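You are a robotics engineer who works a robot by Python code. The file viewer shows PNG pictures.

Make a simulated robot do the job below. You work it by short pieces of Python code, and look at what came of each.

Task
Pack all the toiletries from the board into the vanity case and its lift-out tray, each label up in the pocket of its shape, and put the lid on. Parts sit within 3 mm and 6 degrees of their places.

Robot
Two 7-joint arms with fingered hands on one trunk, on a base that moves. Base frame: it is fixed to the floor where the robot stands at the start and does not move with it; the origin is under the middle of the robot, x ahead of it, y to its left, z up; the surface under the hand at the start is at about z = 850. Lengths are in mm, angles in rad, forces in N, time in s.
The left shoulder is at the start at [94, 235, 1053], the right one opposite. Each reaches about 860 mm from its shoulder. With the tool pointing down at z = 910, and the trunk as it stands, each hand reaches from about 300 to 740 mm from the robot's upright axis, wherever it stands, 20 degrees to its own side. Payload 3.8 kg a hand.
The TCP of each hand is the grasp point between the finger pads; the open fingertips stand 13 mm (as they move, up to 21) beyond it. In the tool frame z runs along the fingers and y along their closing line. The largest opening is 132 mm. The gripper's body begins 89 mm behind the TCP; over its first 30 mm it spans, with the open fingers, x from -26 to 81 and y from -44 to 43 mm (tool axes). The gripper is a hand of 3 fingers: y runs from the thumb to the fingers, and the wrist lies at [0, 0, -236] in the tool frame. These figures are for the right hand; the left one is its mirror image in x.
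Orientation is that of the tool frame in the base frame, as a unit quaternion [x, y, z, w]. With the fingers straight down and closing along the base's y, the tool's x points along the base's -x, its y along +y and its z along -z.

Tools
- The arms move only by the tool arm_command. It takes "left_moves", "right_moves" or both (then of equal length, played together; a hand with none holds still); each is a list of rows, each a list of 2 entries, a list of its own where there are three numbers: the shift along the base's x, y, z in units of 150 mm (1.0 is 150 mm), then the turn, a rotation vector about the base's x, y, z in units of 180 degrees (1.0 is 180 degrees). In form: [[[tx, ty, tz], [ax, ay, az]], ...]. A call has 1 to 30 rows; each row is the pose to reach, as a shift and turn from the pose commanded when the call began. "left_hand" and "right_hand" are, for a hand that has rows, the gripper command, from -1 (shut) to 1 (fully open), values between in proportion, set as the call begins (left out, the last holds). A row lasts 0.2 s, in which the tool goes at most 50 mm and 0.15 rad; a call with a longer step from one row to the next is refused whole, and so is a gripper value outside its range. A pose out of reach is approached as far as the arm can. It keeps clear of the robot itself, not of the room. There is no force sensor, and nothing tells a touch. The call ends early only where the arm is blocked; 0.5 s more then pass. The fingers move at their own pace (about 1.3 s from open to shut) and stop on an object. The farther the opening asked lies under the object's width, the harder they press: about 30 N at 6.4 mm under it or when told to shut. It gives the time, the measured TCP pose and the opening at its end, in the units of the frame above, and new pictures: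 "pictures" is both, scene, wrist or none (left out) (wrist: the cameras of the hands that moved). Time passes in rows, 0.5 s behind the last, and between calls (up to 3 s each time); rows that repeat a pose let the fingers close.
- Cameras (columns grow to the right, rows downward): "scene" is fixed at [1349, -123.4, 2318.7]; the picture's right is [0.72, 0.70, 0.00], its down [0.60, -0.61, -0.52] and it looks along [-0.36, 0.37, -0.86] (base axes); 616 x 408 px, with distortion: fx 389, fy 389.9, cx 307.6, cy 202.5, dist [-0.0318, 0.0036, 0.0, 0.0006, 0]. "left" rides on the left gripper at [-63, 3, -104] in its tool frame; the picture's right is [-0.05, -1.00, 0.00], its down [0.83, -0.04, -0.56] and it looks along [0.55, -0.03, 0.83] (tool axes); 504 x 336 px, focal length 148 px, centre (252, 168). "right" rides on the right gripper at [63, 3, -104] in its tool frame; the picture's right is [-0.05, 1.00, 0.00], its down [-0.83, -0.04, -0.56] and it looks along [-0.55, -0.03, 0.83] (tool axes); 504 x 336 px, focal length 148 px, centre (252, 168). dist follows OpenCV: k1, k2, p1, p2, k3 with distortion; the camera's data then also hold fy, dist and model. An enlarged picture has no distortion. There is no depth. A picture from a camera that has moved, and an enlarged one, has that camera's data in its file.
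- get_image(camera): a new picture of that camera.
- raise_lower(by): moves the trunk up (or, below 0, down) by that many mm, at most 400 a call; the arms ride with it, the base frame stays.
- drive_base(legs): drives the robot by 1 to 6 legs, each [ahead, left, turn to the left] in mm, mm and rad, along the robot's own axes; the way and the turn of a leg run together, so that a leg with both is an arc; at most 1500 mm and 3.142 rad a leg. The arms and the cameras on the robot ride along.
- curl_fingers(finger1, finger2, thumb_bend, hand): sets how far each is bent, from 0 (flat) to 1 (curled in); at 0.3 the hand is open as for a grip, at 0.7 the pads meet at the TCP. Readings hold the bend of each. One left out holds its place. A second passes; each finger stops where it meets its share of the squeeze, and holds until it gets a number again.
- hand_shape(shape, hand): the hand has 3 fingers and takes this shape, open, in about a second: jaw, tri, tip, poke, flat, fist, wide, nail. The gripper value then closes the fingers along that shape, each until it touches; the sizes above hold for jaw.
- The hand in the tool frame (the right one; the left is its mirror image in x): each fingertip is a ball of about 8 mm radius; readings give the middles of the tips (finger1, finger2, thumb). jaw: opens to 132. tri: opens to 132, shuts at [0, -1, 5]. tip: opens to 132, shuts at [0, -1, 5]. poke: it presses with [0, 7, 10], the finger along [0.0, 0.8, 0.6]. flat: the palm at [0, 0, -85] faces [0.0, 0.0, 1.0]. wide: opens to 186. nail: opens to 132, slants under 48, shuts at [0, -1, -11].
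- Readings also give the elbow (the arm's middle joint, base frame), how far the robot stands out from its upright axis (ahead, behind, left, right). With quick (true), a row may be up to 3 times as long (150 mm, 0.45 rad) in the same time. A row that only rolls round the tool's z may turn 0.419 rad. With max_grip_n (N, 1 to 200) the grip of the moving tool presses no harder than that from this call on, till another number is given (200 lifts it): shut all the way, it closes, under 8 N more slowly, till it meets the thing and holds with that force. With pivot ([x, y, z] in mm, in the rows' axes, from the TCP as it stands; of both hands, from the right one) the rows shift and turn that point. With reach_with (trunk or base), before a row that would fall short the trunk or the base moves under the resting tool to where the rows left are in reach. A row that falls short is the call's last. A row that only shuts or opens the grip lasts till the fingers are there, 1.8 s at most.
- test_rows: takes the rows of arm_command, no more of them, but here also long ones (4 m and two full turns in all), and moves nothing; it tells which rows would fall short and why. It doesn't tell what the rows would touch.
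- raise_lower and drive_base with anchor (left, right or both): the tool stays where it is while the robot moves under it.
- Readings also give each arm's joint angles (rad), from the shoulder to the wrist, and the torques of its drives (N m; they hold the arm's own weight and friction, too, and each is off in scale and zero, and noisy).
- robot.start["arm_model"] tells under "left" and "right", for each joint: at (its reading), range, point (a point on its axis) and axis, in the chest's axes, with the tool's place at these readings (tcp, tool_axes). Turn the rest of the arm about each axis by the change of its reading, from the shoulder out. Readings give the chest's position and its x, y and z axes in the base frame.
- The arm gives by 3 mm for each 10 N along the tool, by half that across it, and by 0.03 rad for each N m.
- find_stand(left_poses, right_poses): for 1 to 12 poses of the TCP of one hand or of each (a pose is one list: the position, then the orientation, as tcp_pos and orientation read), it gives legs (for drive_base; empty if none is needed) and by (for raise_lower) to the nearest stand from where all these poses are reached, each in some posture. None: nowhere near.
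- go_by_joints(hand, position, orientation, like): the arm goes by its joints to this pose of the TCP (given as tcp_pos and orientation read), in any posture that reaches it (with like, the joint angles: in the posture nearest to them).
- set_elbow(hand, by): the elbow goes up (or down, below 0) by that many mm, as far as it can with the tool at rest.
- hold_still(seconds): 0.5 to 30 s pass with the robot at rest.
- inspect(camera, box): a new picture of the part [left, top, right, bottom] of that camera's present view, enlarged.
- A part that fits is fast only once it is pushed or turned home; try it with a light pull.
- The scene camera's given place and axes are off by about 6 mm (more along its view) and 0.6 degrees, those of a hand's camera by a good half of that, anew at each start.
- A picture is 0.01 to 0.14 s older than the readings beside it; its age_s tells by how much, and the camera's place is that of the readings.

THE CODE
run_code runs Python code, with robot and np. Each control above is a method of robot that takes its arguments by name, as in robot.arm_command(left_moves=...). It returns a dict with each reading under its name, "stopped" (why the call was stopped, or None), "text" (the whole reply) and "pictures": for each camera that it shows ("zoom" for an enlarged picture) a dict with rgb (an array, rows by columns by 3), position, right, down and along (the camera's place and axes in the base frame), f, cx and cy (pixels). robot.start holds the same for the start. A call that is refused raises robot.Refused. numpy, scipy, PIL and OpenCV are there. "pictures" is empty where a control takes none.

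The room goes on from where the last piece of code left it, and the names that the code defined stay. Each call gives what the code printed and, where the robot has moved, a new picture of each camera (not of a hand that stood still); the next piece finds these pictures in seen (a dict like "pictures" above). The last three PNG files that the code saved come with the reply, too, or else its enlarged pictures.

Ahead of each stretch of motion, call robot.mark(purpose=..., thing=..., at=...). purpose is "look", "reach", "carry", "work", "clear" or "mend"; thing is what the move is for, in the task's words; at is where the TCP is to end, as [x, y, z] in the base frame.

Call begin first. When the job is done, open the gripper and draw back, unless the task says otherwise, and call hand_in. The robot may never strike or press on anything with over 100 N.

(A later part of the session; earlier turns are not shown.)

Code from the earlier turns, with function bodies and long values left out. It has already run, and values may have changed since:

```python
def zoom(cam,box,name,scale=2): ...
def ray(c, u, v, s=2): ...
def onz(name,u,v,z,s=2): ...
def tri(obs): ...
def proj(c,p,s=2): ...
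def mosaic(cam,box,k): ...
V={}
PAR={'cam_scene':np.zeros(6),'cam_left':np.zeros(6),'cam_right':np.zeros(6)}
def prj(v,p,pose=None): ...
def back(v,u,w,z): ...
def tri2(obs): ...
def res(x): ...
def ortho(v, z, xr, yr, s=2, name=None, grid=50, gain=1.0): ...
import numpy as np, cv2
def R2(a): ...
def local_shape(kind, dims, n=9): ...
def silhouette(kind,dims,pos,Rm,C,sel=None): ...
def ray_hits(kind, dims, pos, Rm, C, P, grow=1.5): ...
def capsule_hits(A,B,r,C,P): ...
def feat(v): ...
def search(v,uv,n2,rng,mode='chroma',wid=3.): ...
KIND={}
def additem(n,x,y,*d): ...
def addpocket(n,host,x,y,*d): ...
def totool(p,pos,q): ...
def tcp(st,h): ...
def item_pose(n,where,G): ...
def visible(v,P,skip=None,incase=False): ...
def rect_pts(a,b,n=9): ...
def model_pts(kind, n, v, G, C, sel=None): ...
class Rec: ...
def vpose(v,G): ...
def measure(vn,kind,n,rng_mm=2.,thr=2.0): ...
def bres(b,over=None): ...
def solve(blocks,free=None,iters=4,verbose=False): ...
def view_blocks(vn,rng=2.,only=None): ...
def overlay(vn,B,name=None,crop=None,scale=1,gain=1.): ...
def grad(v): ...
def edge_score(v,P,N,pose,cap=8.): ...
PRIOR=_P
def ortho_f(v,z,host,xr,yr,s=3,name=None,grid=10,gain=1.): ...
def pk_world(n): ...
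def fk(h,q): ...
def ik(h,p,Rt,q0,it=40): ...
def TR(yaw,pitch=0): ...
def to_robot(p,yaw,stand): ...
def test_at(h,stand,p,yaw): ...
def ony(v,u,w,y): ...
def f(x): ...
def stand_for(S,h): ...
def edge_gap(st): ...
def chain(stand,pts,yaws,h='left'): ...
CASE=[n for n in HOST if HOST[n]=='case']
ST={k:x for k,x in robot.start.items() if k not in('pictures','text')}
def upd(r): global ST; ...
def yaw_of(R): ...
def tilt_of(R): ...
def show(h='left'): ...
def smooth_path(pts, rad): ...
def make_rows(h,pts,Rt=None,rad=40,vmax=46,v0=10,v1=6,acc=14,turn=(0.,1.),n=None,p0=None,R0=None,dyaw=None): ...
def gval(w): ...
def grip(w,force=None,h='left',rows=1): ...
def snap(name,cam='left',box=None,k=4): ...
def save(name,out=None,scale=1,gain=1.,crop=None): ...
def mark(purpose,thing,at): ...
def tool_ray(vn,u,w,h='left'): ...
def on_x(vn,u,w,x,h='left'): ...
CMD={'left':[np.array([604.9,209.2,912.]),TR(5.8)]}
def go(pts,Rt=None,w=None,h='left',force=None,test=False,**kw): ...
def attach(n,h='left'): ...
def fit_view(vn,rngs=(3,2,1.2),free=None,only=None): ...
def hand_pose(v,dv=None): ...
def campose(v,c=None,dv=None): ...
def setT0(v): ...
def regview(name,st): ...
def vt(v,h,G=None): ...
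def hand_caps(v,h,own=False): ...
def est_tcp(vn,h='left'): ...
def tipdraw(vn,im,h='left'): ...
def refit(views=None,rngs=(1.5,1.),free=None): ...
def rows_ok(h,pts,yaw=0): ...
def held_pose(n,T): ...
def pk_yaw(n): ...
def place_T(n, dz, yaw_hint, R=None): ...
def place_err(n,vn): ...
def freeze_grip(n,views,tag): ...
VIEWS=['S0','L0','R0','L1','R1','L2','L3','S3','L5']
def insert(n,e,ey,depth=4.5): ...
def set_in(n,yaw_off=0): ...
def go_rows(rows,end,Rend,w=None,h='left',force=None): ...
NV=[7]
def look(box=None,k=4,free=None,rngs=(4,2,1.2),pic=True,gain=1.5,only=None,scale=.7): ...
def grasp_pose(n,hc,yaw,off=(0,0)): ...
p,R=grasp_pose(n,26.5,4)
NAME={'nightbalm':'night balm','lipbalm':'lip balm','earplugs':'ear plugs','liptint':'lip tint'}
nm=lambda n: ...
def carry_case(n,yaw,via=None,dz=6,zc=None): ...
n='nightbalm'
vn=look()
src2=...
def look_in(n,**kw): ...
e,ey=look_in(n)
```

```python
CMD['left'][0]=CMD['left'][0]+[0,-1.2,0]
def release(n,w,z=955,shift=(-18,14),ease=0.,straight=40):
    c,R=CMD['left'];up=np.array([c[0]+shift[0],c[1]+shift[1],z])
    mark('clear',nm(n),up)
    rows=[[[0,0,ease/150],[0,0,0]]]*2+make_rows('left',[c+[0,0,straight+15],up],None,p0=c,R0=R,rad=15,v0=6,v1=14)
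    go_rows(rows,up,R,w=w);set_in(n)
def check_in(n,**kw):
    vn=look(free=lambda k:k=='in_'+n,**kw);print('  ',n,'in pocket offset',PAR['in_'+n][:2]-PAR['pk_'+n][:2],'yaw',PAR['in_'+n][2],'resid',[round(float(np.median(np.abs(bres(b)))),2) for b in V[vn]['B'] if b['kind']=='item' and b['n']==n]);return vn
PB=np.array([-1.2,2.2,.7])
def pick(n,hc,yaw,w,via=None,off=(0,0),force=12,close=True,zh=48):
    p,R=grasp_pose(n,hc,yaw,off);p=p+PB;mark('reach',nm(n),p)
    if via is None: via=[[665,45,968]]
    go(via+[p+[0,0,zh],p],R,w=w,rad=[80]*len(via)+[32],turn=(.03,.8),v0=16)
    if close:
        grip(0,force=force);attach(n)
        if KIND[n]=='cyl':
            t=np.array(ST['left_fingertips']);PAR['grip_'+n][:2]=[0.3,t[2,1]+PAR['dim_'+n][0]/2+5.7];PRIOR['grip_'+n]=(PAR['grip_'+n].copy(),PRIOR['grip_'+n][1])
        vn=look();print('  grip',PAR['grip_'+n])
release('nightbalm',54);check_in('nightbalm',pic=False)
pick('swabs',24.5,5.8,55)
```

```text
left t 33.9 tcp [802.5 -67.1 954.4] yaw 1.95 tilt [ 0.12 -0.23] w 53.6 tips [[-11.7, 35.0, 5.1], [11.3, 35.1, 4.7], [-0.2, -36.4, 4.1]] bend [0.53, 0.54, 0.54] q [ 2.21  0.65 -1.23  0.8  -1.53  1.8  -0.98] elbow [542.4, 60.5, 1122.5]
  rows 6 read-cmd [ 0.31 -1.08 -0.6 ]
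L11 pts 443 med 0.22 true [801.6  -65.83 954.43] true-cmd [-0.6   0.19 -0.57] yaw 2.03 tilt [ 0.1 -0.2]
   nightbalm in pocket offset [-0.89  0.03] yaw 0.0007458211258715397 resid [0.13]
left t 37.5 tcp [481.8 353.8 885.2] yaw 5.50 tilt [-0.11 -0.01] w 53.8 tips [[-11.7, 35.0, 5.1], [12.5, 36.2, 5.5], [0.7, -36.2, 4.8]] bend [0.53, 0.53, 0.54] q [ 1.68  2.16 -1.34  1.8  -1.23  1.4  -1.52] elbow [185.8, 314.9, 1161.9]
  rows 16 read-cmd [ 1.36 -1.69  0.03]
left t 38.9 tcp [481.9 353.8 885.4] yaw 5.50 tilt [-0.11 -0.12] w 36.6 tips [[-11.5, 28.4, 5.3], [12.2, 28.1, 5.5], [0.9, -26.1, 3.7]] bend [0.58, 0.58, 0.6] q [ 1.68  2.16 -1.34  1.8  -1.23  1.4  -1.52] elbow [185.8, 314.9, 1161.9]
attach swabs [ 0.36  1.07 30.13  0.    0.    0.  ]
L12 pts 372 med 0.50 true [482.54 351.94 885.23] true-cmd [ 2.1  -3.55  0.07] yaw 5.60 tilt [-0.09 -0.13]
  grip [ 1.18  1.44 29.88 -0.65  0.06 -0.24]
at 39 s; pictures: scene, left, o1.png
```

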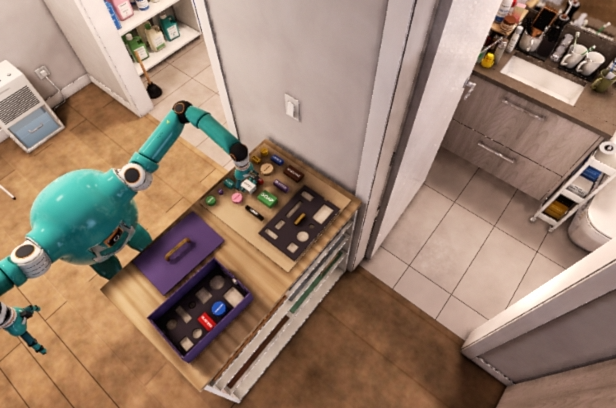

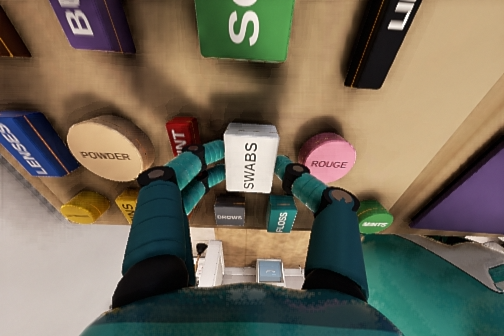

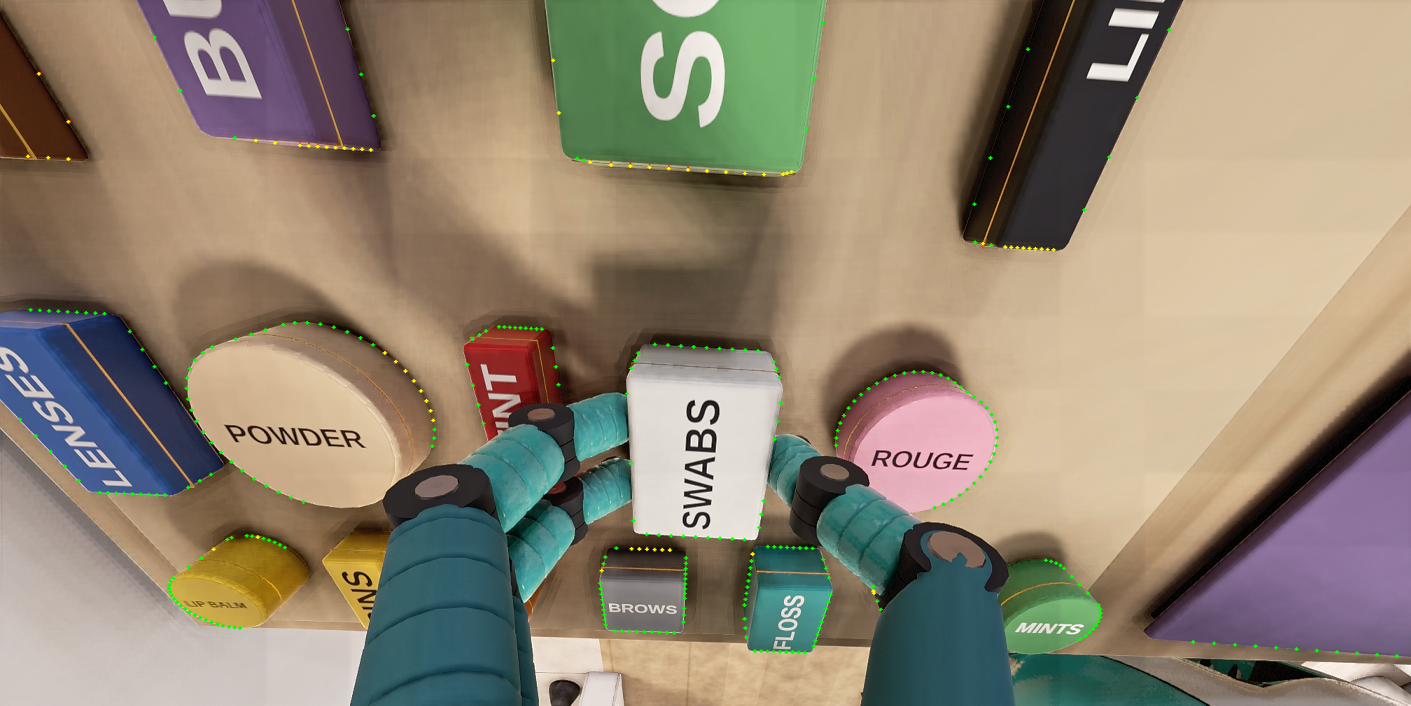

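```python
VIEWS+=['L8','L11','L12']
B,sd=refit(rngs=(1.2,))
for k in ('cam_left','zb','pose_case','depth_case','grip_swabs'): print(k,PAR[k],sd[k])
n='swabs';carry_case(n,2.1);vn=look();e,ey=place_err(n,vn)
```

```text
cam_left [ 0.18 -4.91 -1.64  1.38  1.46 -5.13] [0.8  0.63 0.6  1.13 1.27 1.5 ]
zb [855.07] [0.59]
pose_case [ 775.   -122.61    2.09  861.73] [0.78 0.82 0.09 0.61]
depth_case [6.92] [0.44]
grip_swabs [ 0.82  1.34 29.76 -0.63  0.11 -0.2 ] [0.74 0.84 0.59 0.85 1.32 0.41]
left t 42.8 tcp [729.4 -91.2 896.1] yaw 2.29 tilt [ 0.   -0.11] w 36.5 tips [[-11.5, 28.4, 5.3], [12.2, 28.1, 5.5], [0.9, -26.1, 3.7]] bend [0.58, 0.58, 0.6] q [ 2.08  0.83 -1.25  1.38 -1.47  1.68 -0.61] elbow [527.8, 124.1, 1100.6]
  rows 17 read-cmd [ 1.54 -2.15 -1.39]
L13 pts 298 med 0.55 true [728.93 -90.05 897.04] true-cmd [ 1.07 -1.01 -0.44] yaw 2.39 tilt [-0.05  0.06]
  swabs: item - pocket [ 1.38 -1.02  5.6 ] yaw 0.09 tilt [0.16 0.72] grip [ 0.49  1.33 29.71 -0.67  0.12 -0.21] | true-cmd [ 1.07 -1.01 -0.44] 0.10
at 43 s; pictures: scene, left, o1.png
```

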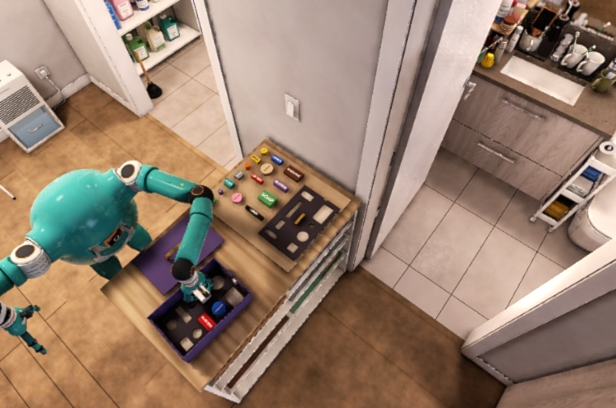

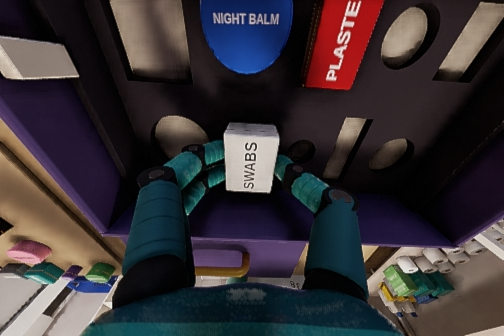

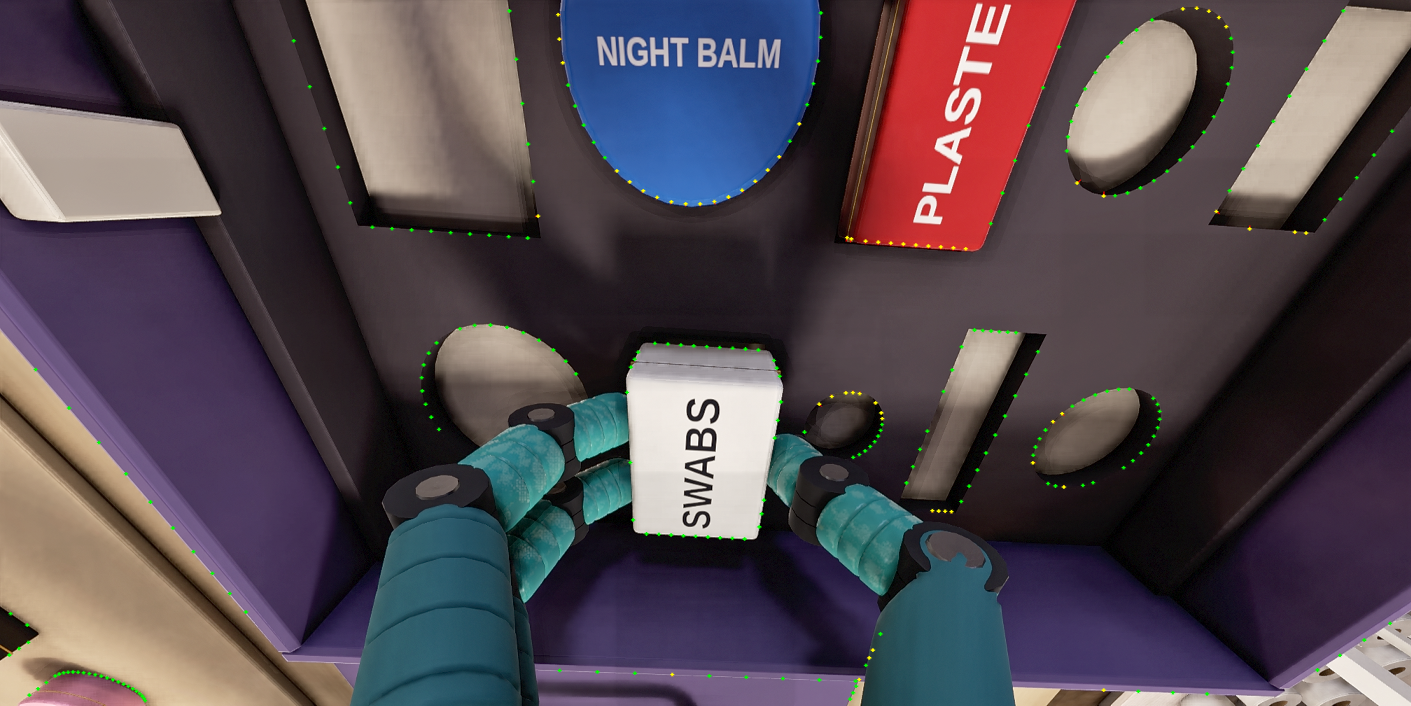

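```python
VIEWS+=['L13'];B,sd=refit(rngs=(1.2,1.))
for k in ('cam_left','pose_case','depth_case','in_plasters','in_nightbalm'): print(k,PAR[k],sd[k])
e,ey=place_err(n,'L13')
insert(n,e,ey,depth=5.5);e,ey=look_in(n)
```

```text
cam_left [ 0.18 -4.94 -1.69  1.04  1.35 -5.34] [0.72 0.57 0.53 1.06 1.22 1.44]
pose_case [ 775.   -122.54    2.09  861.72] [0.73 0.76 0.08 0.55]
depth_case [7.66] [0.3]
in_plasters [ 46.42 -19.2    0.21] [0.16 0.17 0.24]
in_nightbalm [45.35 42.66 -0.  ] [0.14 0.14 1.5 ]
  swabs: item - pocket [ 1.27 -1.04  5.59] yaw 0.09 tilt [0.16 0.7 ] grip [ 0.5   1.35 29.66 -0.66  0.16 -0.2 ] | true-cmd [ 0.95 -1.02 -0.52] 0.09
left t 43.6 tcp [728.  -90.7 884. ] yaw 2.52 tilt [-0.    0.11] w 36.5 tips [[-11.5, 28.4, 5.3], [12.2, 28.1, 5.5], [0.9, -26.1, 3.7]] bend [0.58, 0.58, 0.6] q [ 2.06  0.84 -1.26  1.39 -1.48  1.66 -0.6 ] elbow [524.8, 129.3, 1093.5]
  rows 3 read-cmd [ 1.41 -2.7  -2.4 ]
  swabs: item - pocket [ 0.03  0.37 -6.23] yaw 0.14 tilt [-0.03  0.77] grip [ 0.46  1.36 29.7  -0.66  0.   -0.2 ] | true-cmd [ 0.92 -0.62 -1.21] 0.23
at 44 s; pictures: scene, left, o1.png
```

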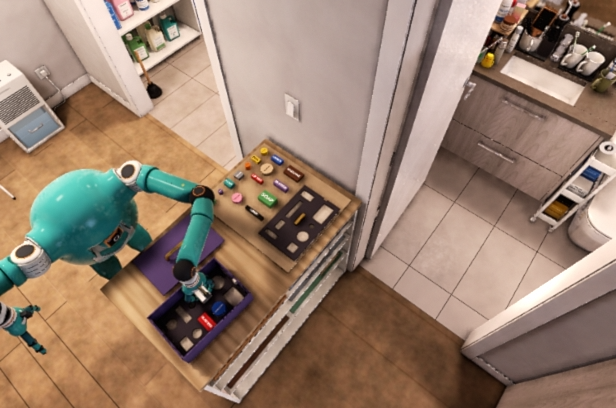

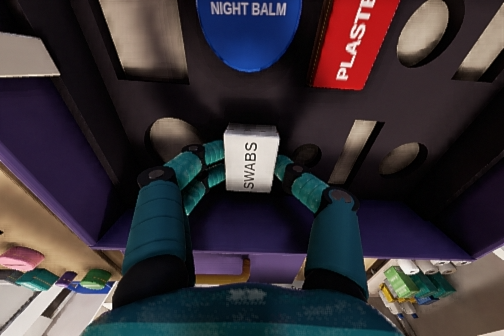

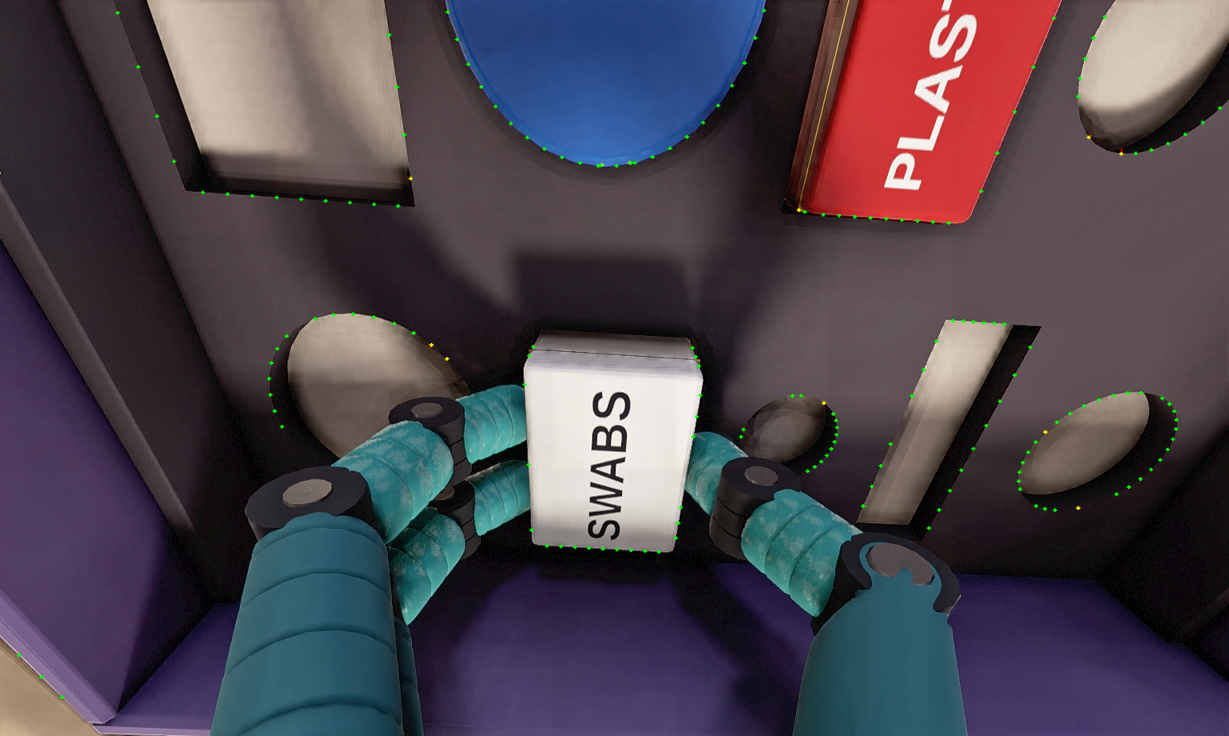

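```python
PB=np.array([-1.8,3.,.3])
release('swabs',50,shift=(-6,20));check_in('swabs',pic=False)
pick('buffer',19,5.8,38,via=[[680,50,968]])
```

```text
left t 46.1 tcp [721.1 -69.9 955.2] yaw 2.29 tilt [0. 0.] w 49.1 tips [[-11.5, 32.7, 6.6], [11.4, 33.6, 5.7], [-0.3, -33.4, 5.3]] bend [0.55, 0.55, 0.55] q [ 2.15  0.9  -1.21  1.38 -1.41  1.78 -0.63] elbow [518.2, 137.0, 1126.8]
  rows 6 read-cmd [ 0.51 -1.9   0.2 ]
L15 pts 518 med 0.29 true [720.26 -69.33 954.12] true-cmd [-0.33 -1.33 -0.88] yaw 2.39 tilt [-0.08 -0.07]
   swabs in pocket offset [0.59 0.58] yaw 0.2568900688168938 resid [0.14]
left t 49.7 tcp [579.2 461.2 877.9] yaw 5.96 tilt [0.11 0.12] w 38.7 tips [[-11.7, 26.7, 5.0], [11.5, 28.0, 4.9], [0.5, -28.0, 4.4]] bend [0.59, 0.59, 0.58] q [ 1.7   1.72 -1.29  0.98 -1.32  1.56 -1.88] elbow [320.4, 314.0, 1111.8]
  rows 16 read-cmd [ 0.21 -1.26 -1.26]
left t 51.0 tcp [579.2 461.1 878.2] yaw 5.96 tilt [0.11 0.01] w 20.3 tips [[-12.3, 17.3, 4.8], [12.5, 19.5, 4.6], [0.0, -17.2, 3.8]] bend [0.64, 0.64, 0.64] q [ 1.7   1.72 -1.29  0.98 -1.32  1.56 -1.88] elbow [320.4, 314.0, 1111.8]
attach buffer [-1.41  0.6  23.03  0.    0.    0.  ]
L16 pts 248 med 0.38 true [579.81 459.36 879.01] true-cmd [ 0.82 -3.1  -0.15] yaw 5.92 tilt [ 0.02 -0.04]
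  grip [-1.48  0.43 22.92 -0.74 -0.49 -0.5 ]
at 51 s; pictures: scene, left, o1.png
```

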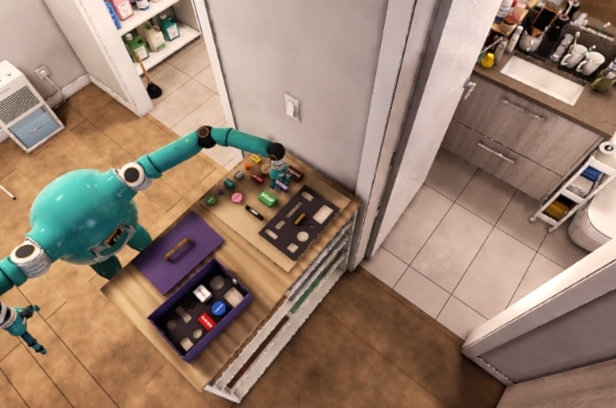

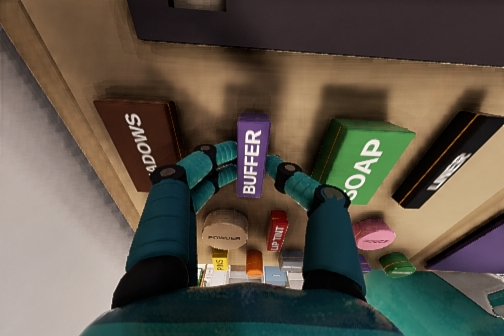

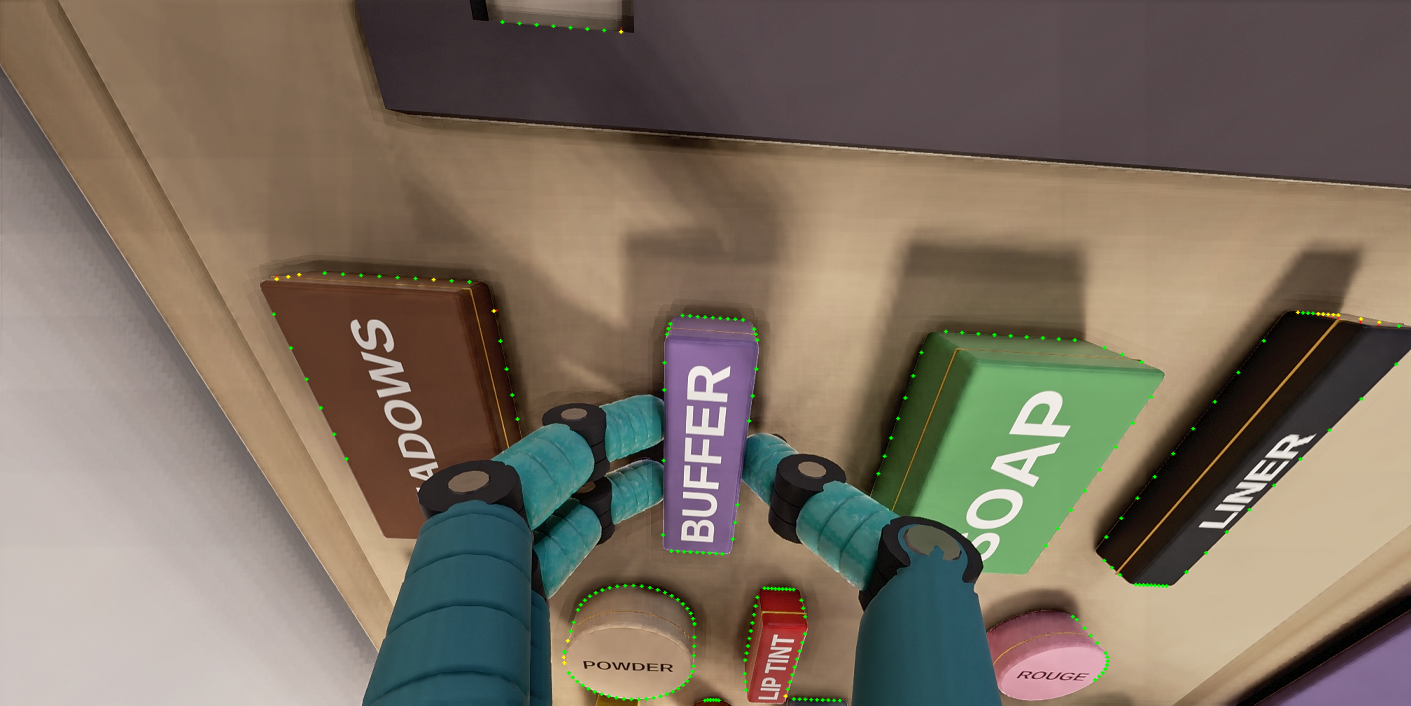

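```python
CMD['left'][0]=CMD['left'][0]+[0.4,-0.9,-0.5];PB=PB+[.4,-.9,-.5]
n='buffer';c=CMD['left'][0];k=pk_world(n);zc=966
carry_case(n,2.1,via=[[c[0],c[1],940],[715,70,zc],[k[0]+1,k[1],zc]]);vn=look();e,ey=place_err(n,vn)
```

```text
left t 55.6 tcp [ 728.9 -187.4  891.1] yaw 2.75 tilt [-0.01  0.23] w 20.2 tips [[-12.3, 17.3, 4.8], [11.6, 17.6, 4.5], [0.0, -17.2, 3.8]] bend [0.64, 0.64, 0.64] q [ 2.14  0.59 -1.28  1.22 -1.48  1.66 -0.51] elbow [548.0, 47.8, 1097.4]
  rows 21 read-cmd [-0.54 -0.65  0.46]
L17 pts 174 med 0.84 true [ 728.8  -184.61  891.73] true-cmd [-0.64  2.14  1.08] yaw 2.83 tilt [-0.54  0.34]
  buffer: item - pocket [-0.54  2.14  7.24] yaw 0.37 tilt [0.14 1.78] grip [-1.73  0.63 22.75 -1.25 -0.14 -0.37] | true-cmd [-0.64  2.14  1.08] 0.25
at 56 s; pictures: scene, left, o1.png
```

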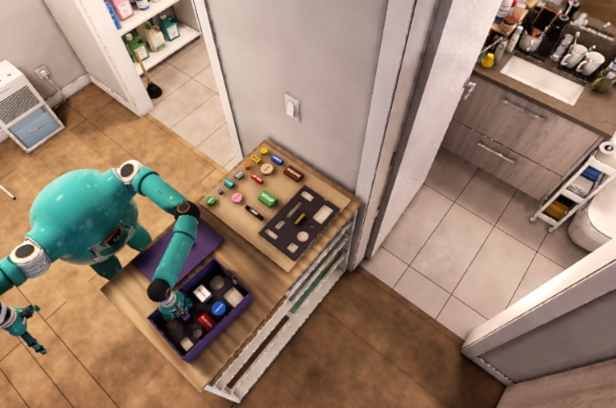

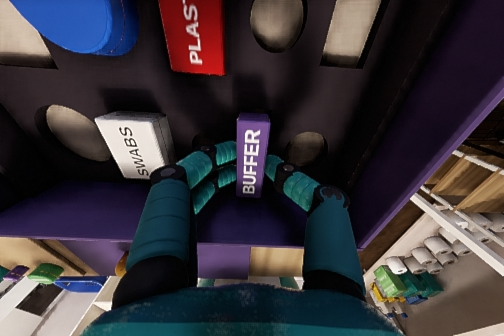

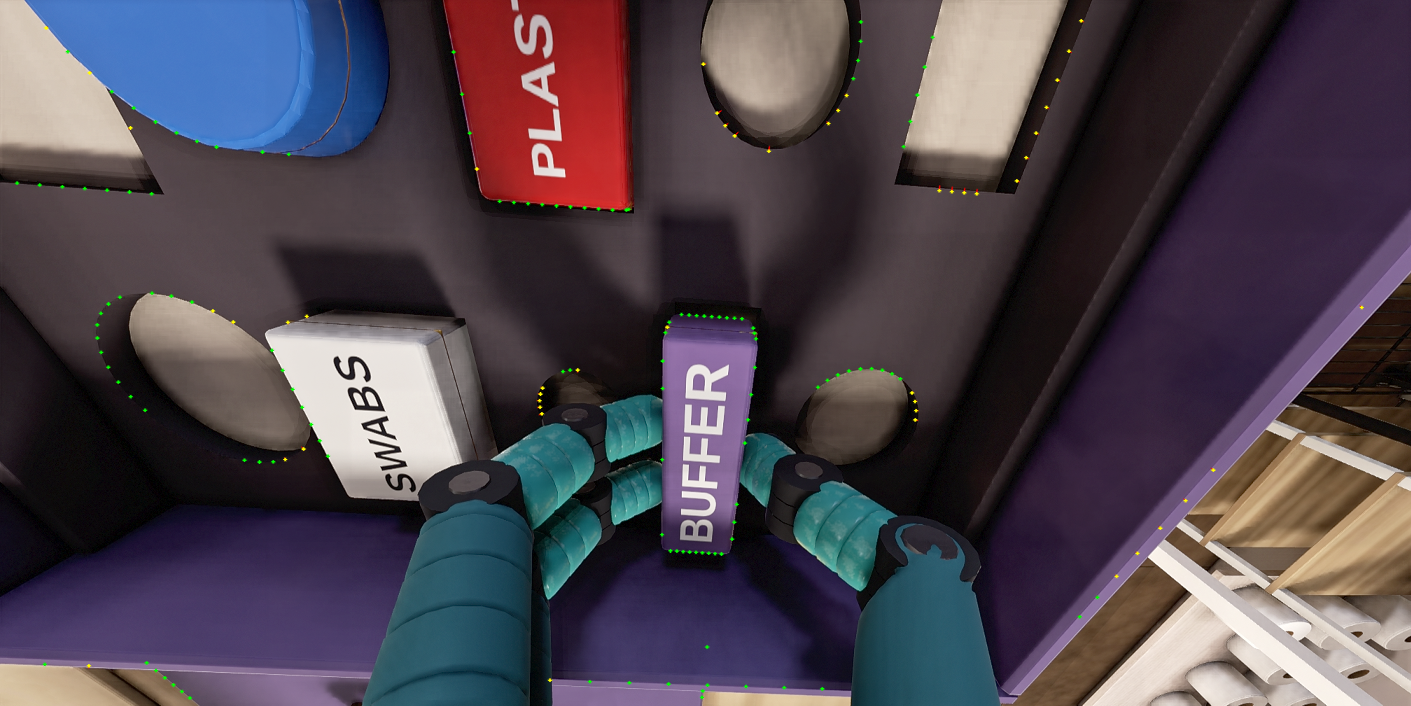

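```python
B,sd=fit_view('L17',(2.5,2,1.5,1.2,1.2));r=np.concatenate([bres(b) for b in B]);print(len(r),np.median(np.abs(r)),sd['dv_L17']);e,ey=place_err(n,'L17');overlay('L17',B,'o1',scale=.7,gain=1.6)
```

```text
174 0.7027438006753599 [0.07 0.08 0.08 0.74 0.85 0.54]
  buffer: item - pocket [-0.62  2.21  7.02] yaw 0.33 tilt [0.1  1.72] grip [-1.73  0.63 22.75 -1.25 -0.14 -0.37] | true-cmd [-0.73  2.19  0.87] 0.21
at 56 s; pictures: o1.png
```

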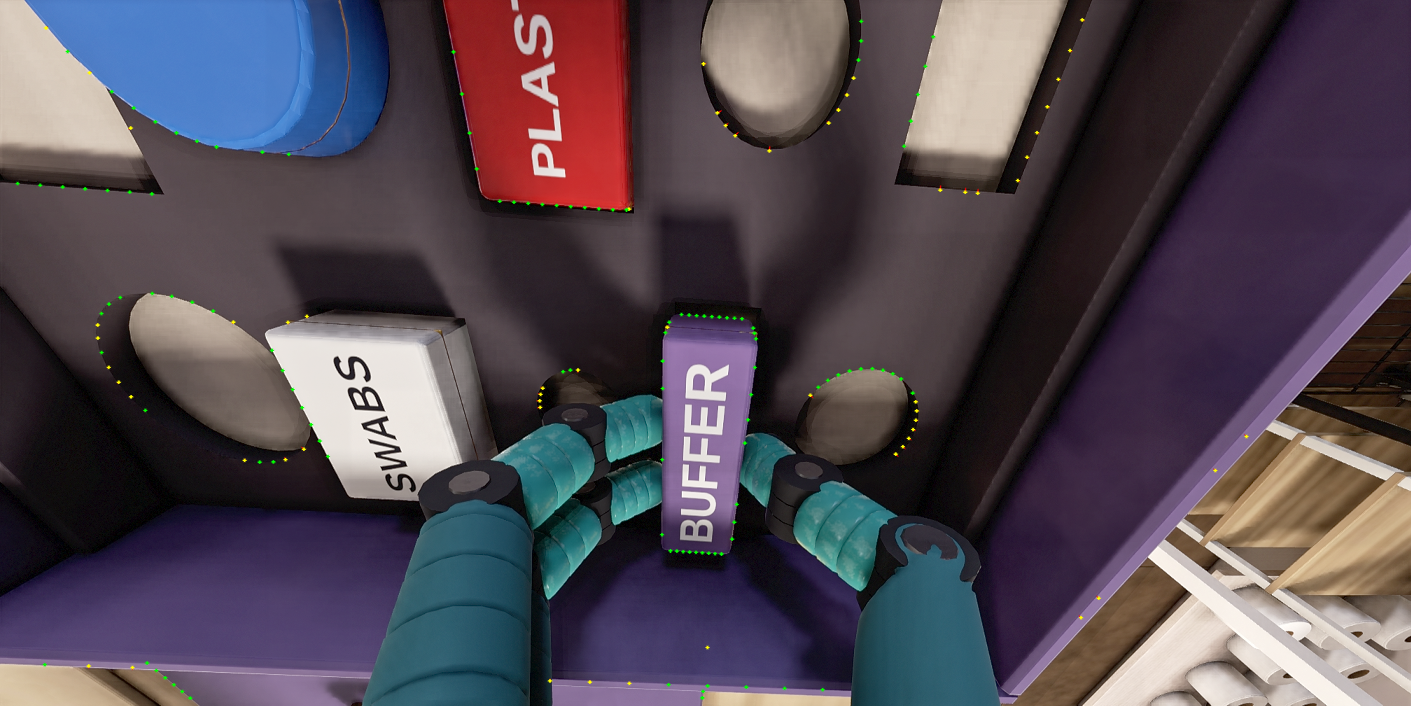

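```python
def score(B): return sum(float((np.exp(-.5*(bres(b)/1.0)**2)).sum()) for b in B)
def multi_fit(vn,free=None,span=3.,only=None):
    key='dv_'+vn;best=None;fr=lambda k:k==key
    for d in [(0,0,0),(span,0,0),(-span,0,0),(0,span,0),(0,-span,0)]:
        PAR[key]=np.array([*d,0,0,0.]);pr=PRIOR[key]
        PRIOR[key]=(np.zeros(6),[3,3,2,.3,.3,.3])
        for rng in(3,2): B=view_blocks(vn,rng,only);solve(B,fr,iters=3)
        PRIOR[key]=pr
        for rng in(2,1.2): B=view_blocks(vn,rng,only);solve(B,fr,iters=3)
        s=score(B)
        if best is None or s>best[0]: best=(s,PAR[key].copy())
        if span and verbose_fit: print(d,round(s),PAR[key])
    PAR[key]=best[1];return fit_view(vn,(2,1.2),free=free,only=only)
verbose_fit=True
B,sd=multi_fit('L17');r=np.concatenate([bres(b) for b in B]);print(len(r),np.median(np.abs(r)));e,ey=place_err(n,'L17');overlay('L17',B,'o1',scale=.7,gain=1.6)
```

```text
(0, 0, 0) 110 [-1.1   2.44 -0.26  1.42 -4.73 -1.5 ]
(3.0, 0, 0) 76 [ 1.89  1.7   1.38 -1.61 -3.39  4.96]
(-3.0, 0, 0) 98 [-0.72  2.3   1.4  -7.41  1.32  1.06]
(0, 3.0, 0) 106 [-1.1   2.57 -0.21  1.21 -4.53 -1.89]
(0, -3.0, 0) 80 [-0.81 -1.63 -0.67 -0.83 -0.55  0.15]
179 0.8201354178886265
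  buffer: item - pocket [-0.77  2.17  5.77] yaw 0.17 tilt [-0.35  1.14] grip [-1.72  0.63 22.75 -1.25 -0.14 -0.38] | true-cmd [-1.07  1.92 -0.4 ] 0.05
at 56 s; pictures: o1.png
```

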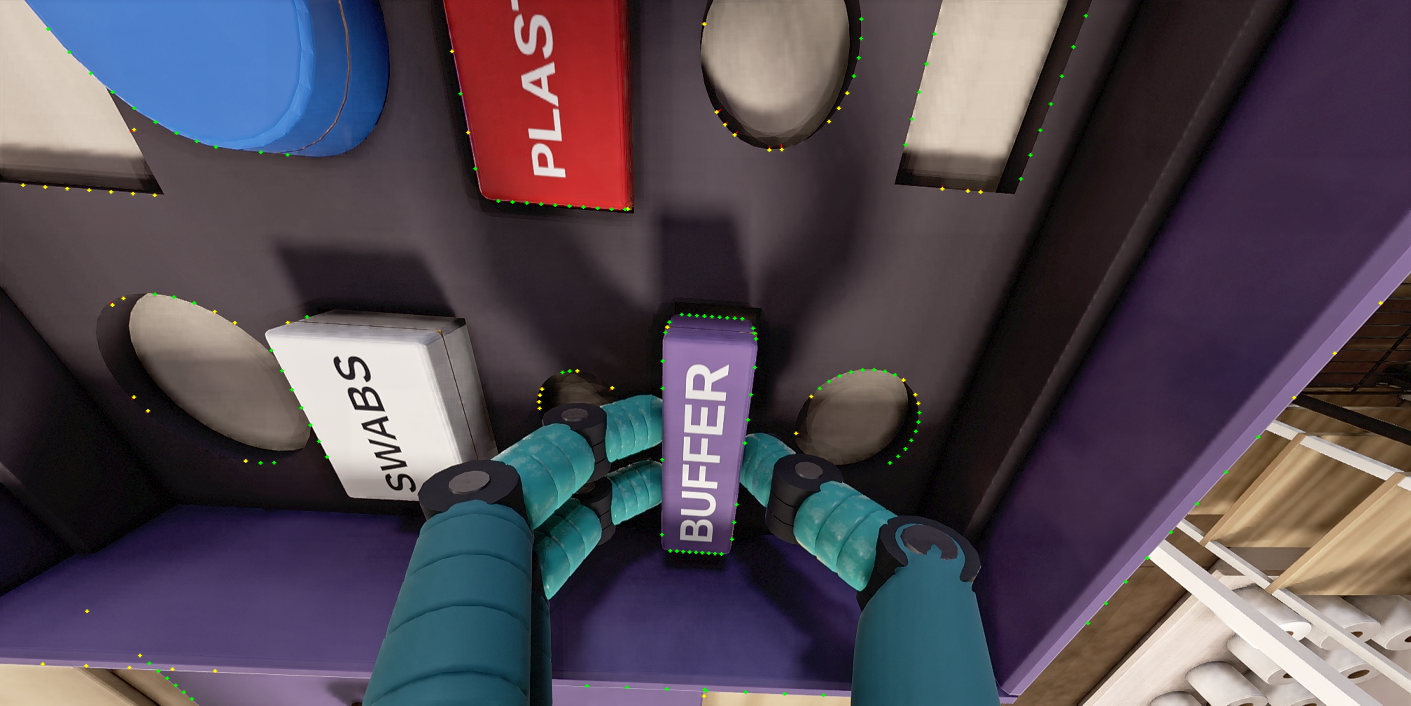

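```python
verbose_fit=False
VIEWS+=['L15','L16','L17'];B,sd=refit(rngs=(1.5,1.2))
for n_ in CASE: print(n_,PAR['pk_'+n_],PAR['dim_'+n_],PAR.get('in_'+n_))
for k in ('cam_left','pose_case','dim_case','depth_case','dv_L17'): print(k,PAR[k],sd[k])
r=np.concatenate([bres(b) for b in B if b['vn']=='L17']);print(len(r),np.median(np.abs(r)))
e,ey=place_err(n,'L17');overlay('L17',B,'o1',scale=.7,gain=1.6)
```

```text
soap [ 46.63 111.31  75.65  51.8 ] [73.12 49.41 27.28] None
nightbalm [46.67 42.8  53.6 ] [51.45 31.26] [45.37 42.68  0.01]
plasters [ 46.65 -18.68  67.54  37.93] [65.07 35.31 19.56] [ 46.26 -19.65   0.11]
lipbalm [ 46.68 -71.25  35.73] [33.05 23.35] None
floss [  46.71 -120.88   45.8    31.99] [43.39 29.45 23.23] None
powder [-46.54 105.73  59.38] [57.27 21.86] None
swabs [-46.59  36.6   57.81  43.81] [55.56 41.6  29.35] [-46.61  36.97   0.12]
earplugs [-46.66 -17.15  28.83] [26.48 29.26] None
buffer [-46.44 -62.    75.3   26.02] [73.02 23.57 23.43] None
mints [ -46.57 -113.79   42.58] [40.24 21.49] None
cam_left [ 0.19 -4.89 -1.65  1.34  1.6  -5.43] [0.64 0.5  0.48 0.93 1.08 1.3 ]
pose_case [ 775.07 -122.66    2.11  861.82] [0.66 0.69 0.08 0.49]
dim_case [208.25 317.65 926.31] [0.23 0.3  0.47]
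depth_case [8.53] [0.18]
dv_L17 [-0.98  2.06 -0.39  0.27 -1.28 -0.97] [0.51 0.45 0.31 1.07 1.25 1.01]
183 0.19528444365449882
  buffer: item - pocket [-0.81  1.74  5.43] yaw 0.23 tilt [-0.22  1.22] grip [-1.68  0.6  22.82 -1.25 -0.22 -0.37] | true-cmd [-0.93  1.49 -0.57] 0.12
at 56 s; pictures: o1.png
```

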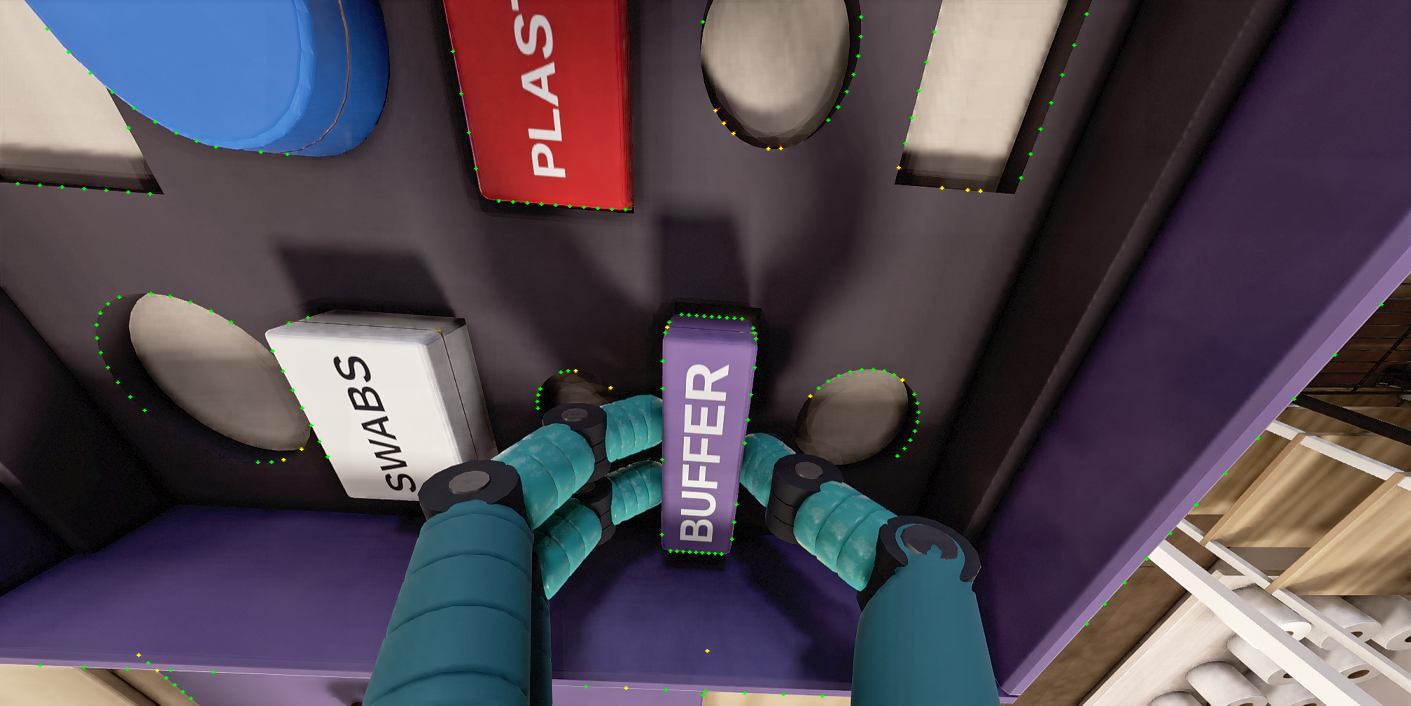

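```python
insert(n,e,ey,depth=4.3);e,ey=look_in(n)
```

```text
left t 56.4 tcp [ 731.4 -188.8  881.5] yaw 2.18 tilt [0.22 0.23] w 20.2 tips [[-12.3, 17.3, 4.8], [11.6, 17.6, 4.5], [0.0, -17.2, 3.8]] bend [0.64, 0.64, 0.64] q [ 2.12  0.58 -1.28  1.21 -1.49  1.65 -0.53] elbow [545.4, 45.2, 1092.4]
  rows 2 read-cmd [ 1.15 -0.31  0.58]
  buffer: item - pocket [ 1.2   0.73 -3.09] yaw -0.21 tilt [0.05 1.3 ] grip [-1.78  0.56 22.71 -1.32 -0.03 -0.31] | true-cmd [0.19 2.25 0.54] -0.15
at 56 s; pictures: scene, left, o1.png
```

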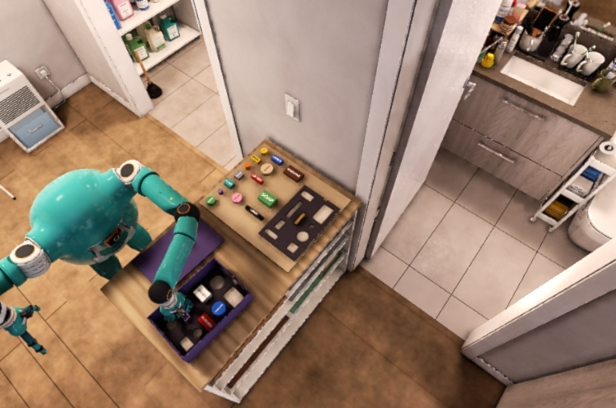

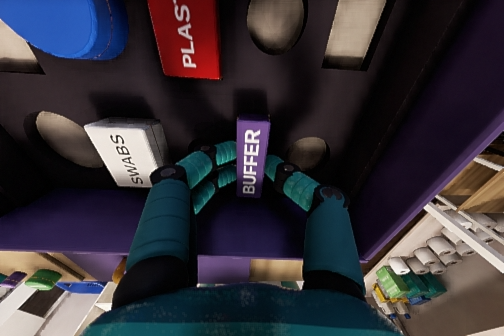

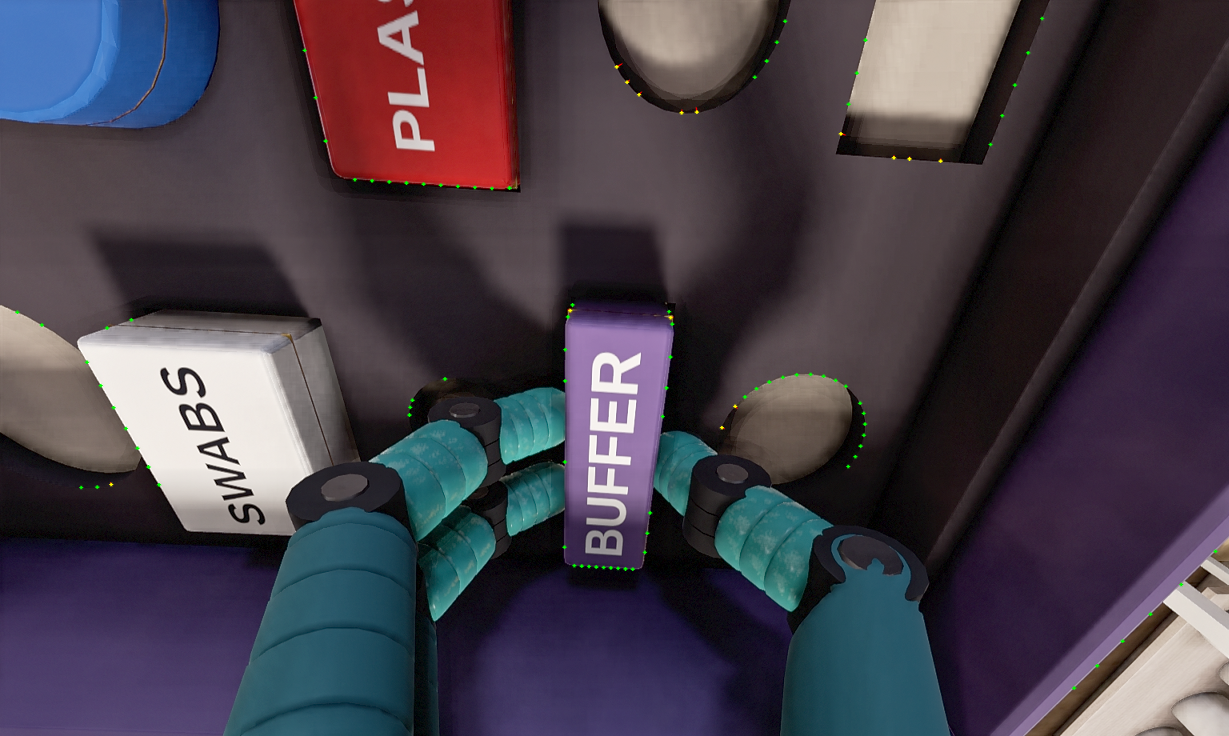

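```python
def look(box=None,k=4,free=None,rngs=(4,3,2,1.2),pic=True,gain=1.5,only=None,scale=.7):
    NV[0]+=1;vn='L%d'%NV[0];v=snap(vn,box=box,k=k)
    p,R=v['T0'];v['T0']=((p+CMD['left'][0])/2,R);PRIOR['dv_'+vn]=(np.zeros(6),[1.5,1.5,1.2,3,3,3])
    B,sd=fit_view(vn,rngs,free=(lambda k_:k_=='dv_'+vn or k_.startswith('grip_') or (free is not None and free(k_))),only=only)
    r=np.concatenate([bres(b) for b in B]);T=est_tcp(vn)
    print(vn,'pts',len(r),'med %.2f'%np.median(np.abs(r)),'true',T[0],'true-cmd',T[0]-CMD['left'][0],'yaw %.2f'%yaw_of(T[1]),'tilt',tilt_of(T[1]))
    if pic: overlay(vn,B,'o1',scale=scale,gain=gain)
    V[vn]['B']=B;return vn
release('buffer',33,shift=(0,20),ease=.5);vn=check_in('buffer',pic=False);overlay(vn,V[vn]['B'],'o2',scale=.6,gain=1.5)
pick('earplugs',24.5,8,41,via=[[690,0,966],[450,380,950]])
```

```text
left t 58.9 tcp [ 729.9 -168.2  954.8] yaw 2.18 tilt [0.11 0.12] w 31.9 tips [[-11.6, 24.2, 6.1], [11.8, 23.7, 5.6], [-0.2, -24.6, 4.4]] bend [0.6, 0.6, 0.6] q [ 2.22  0.63 -1.23  1.18 -1.43  1.76 -0.57] elbow [542.9, 54.1, 1127.4]
  rows 6 read-cmd [-0.35  0.29 -0.2 ]
L19 pts 423 med 0.26 true [ 730.05 -167.01  953.3 ] true-cmd [-0.2   1.47 -1.7 ] yaw 2.26 tilt [-0.09  0.02]
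   buffer in pocket offset [0.58 0.52] yaw -0.08749345529420731 resid [0.14]
left t 63.1 tcp [393.5 426.8 883.6] yaw 7.80 tilt [0.1  0.24] w 40.3 tips [[-11.4, 28.9, 6.2], [12.4, 27.8, 4.6], [0.1, -29.4, 4.0]] bend [0.57, 0.58, 0.58] q [ 1.8   2.34 -1.57  1.7  -1.22  1.39 -1.79] elbow [126.8, 300.3, 1163.4]
  rows 19 read-cmd [ 0.66 -1.23 -0.41]
left t 64.4 tcp [393.8 426.8 883.8] yaw 7.80 tilt [0.1  0.24] w 18.9 tips [[-12.0, 17.1, 4.9], [12.5, 17.3, 4.7], [0.6, -19.3, 4.0]] bend [0.65, 0.64, 0.64] q [ 1.8   2.34 -1.57  1.7  -1.22  1.39 -1.79] elbow [126.8, 300.3, 1163.4]
attach earplugs [-0.43 -0.99 28.78  0.    0.    0.  ]
L20 pts 352 med 0.71 true [395.28 425.65 884.5 ] true-cmd [ 2.44 -2.38  0.49] yaw 7.73 tilt [0.1  0.21]
  grip [ 0.06  0.93 28.11 -0.51 -1.15 -0.  ]
at 64 s; pictures: scene, left, o2.png, o1.png
```

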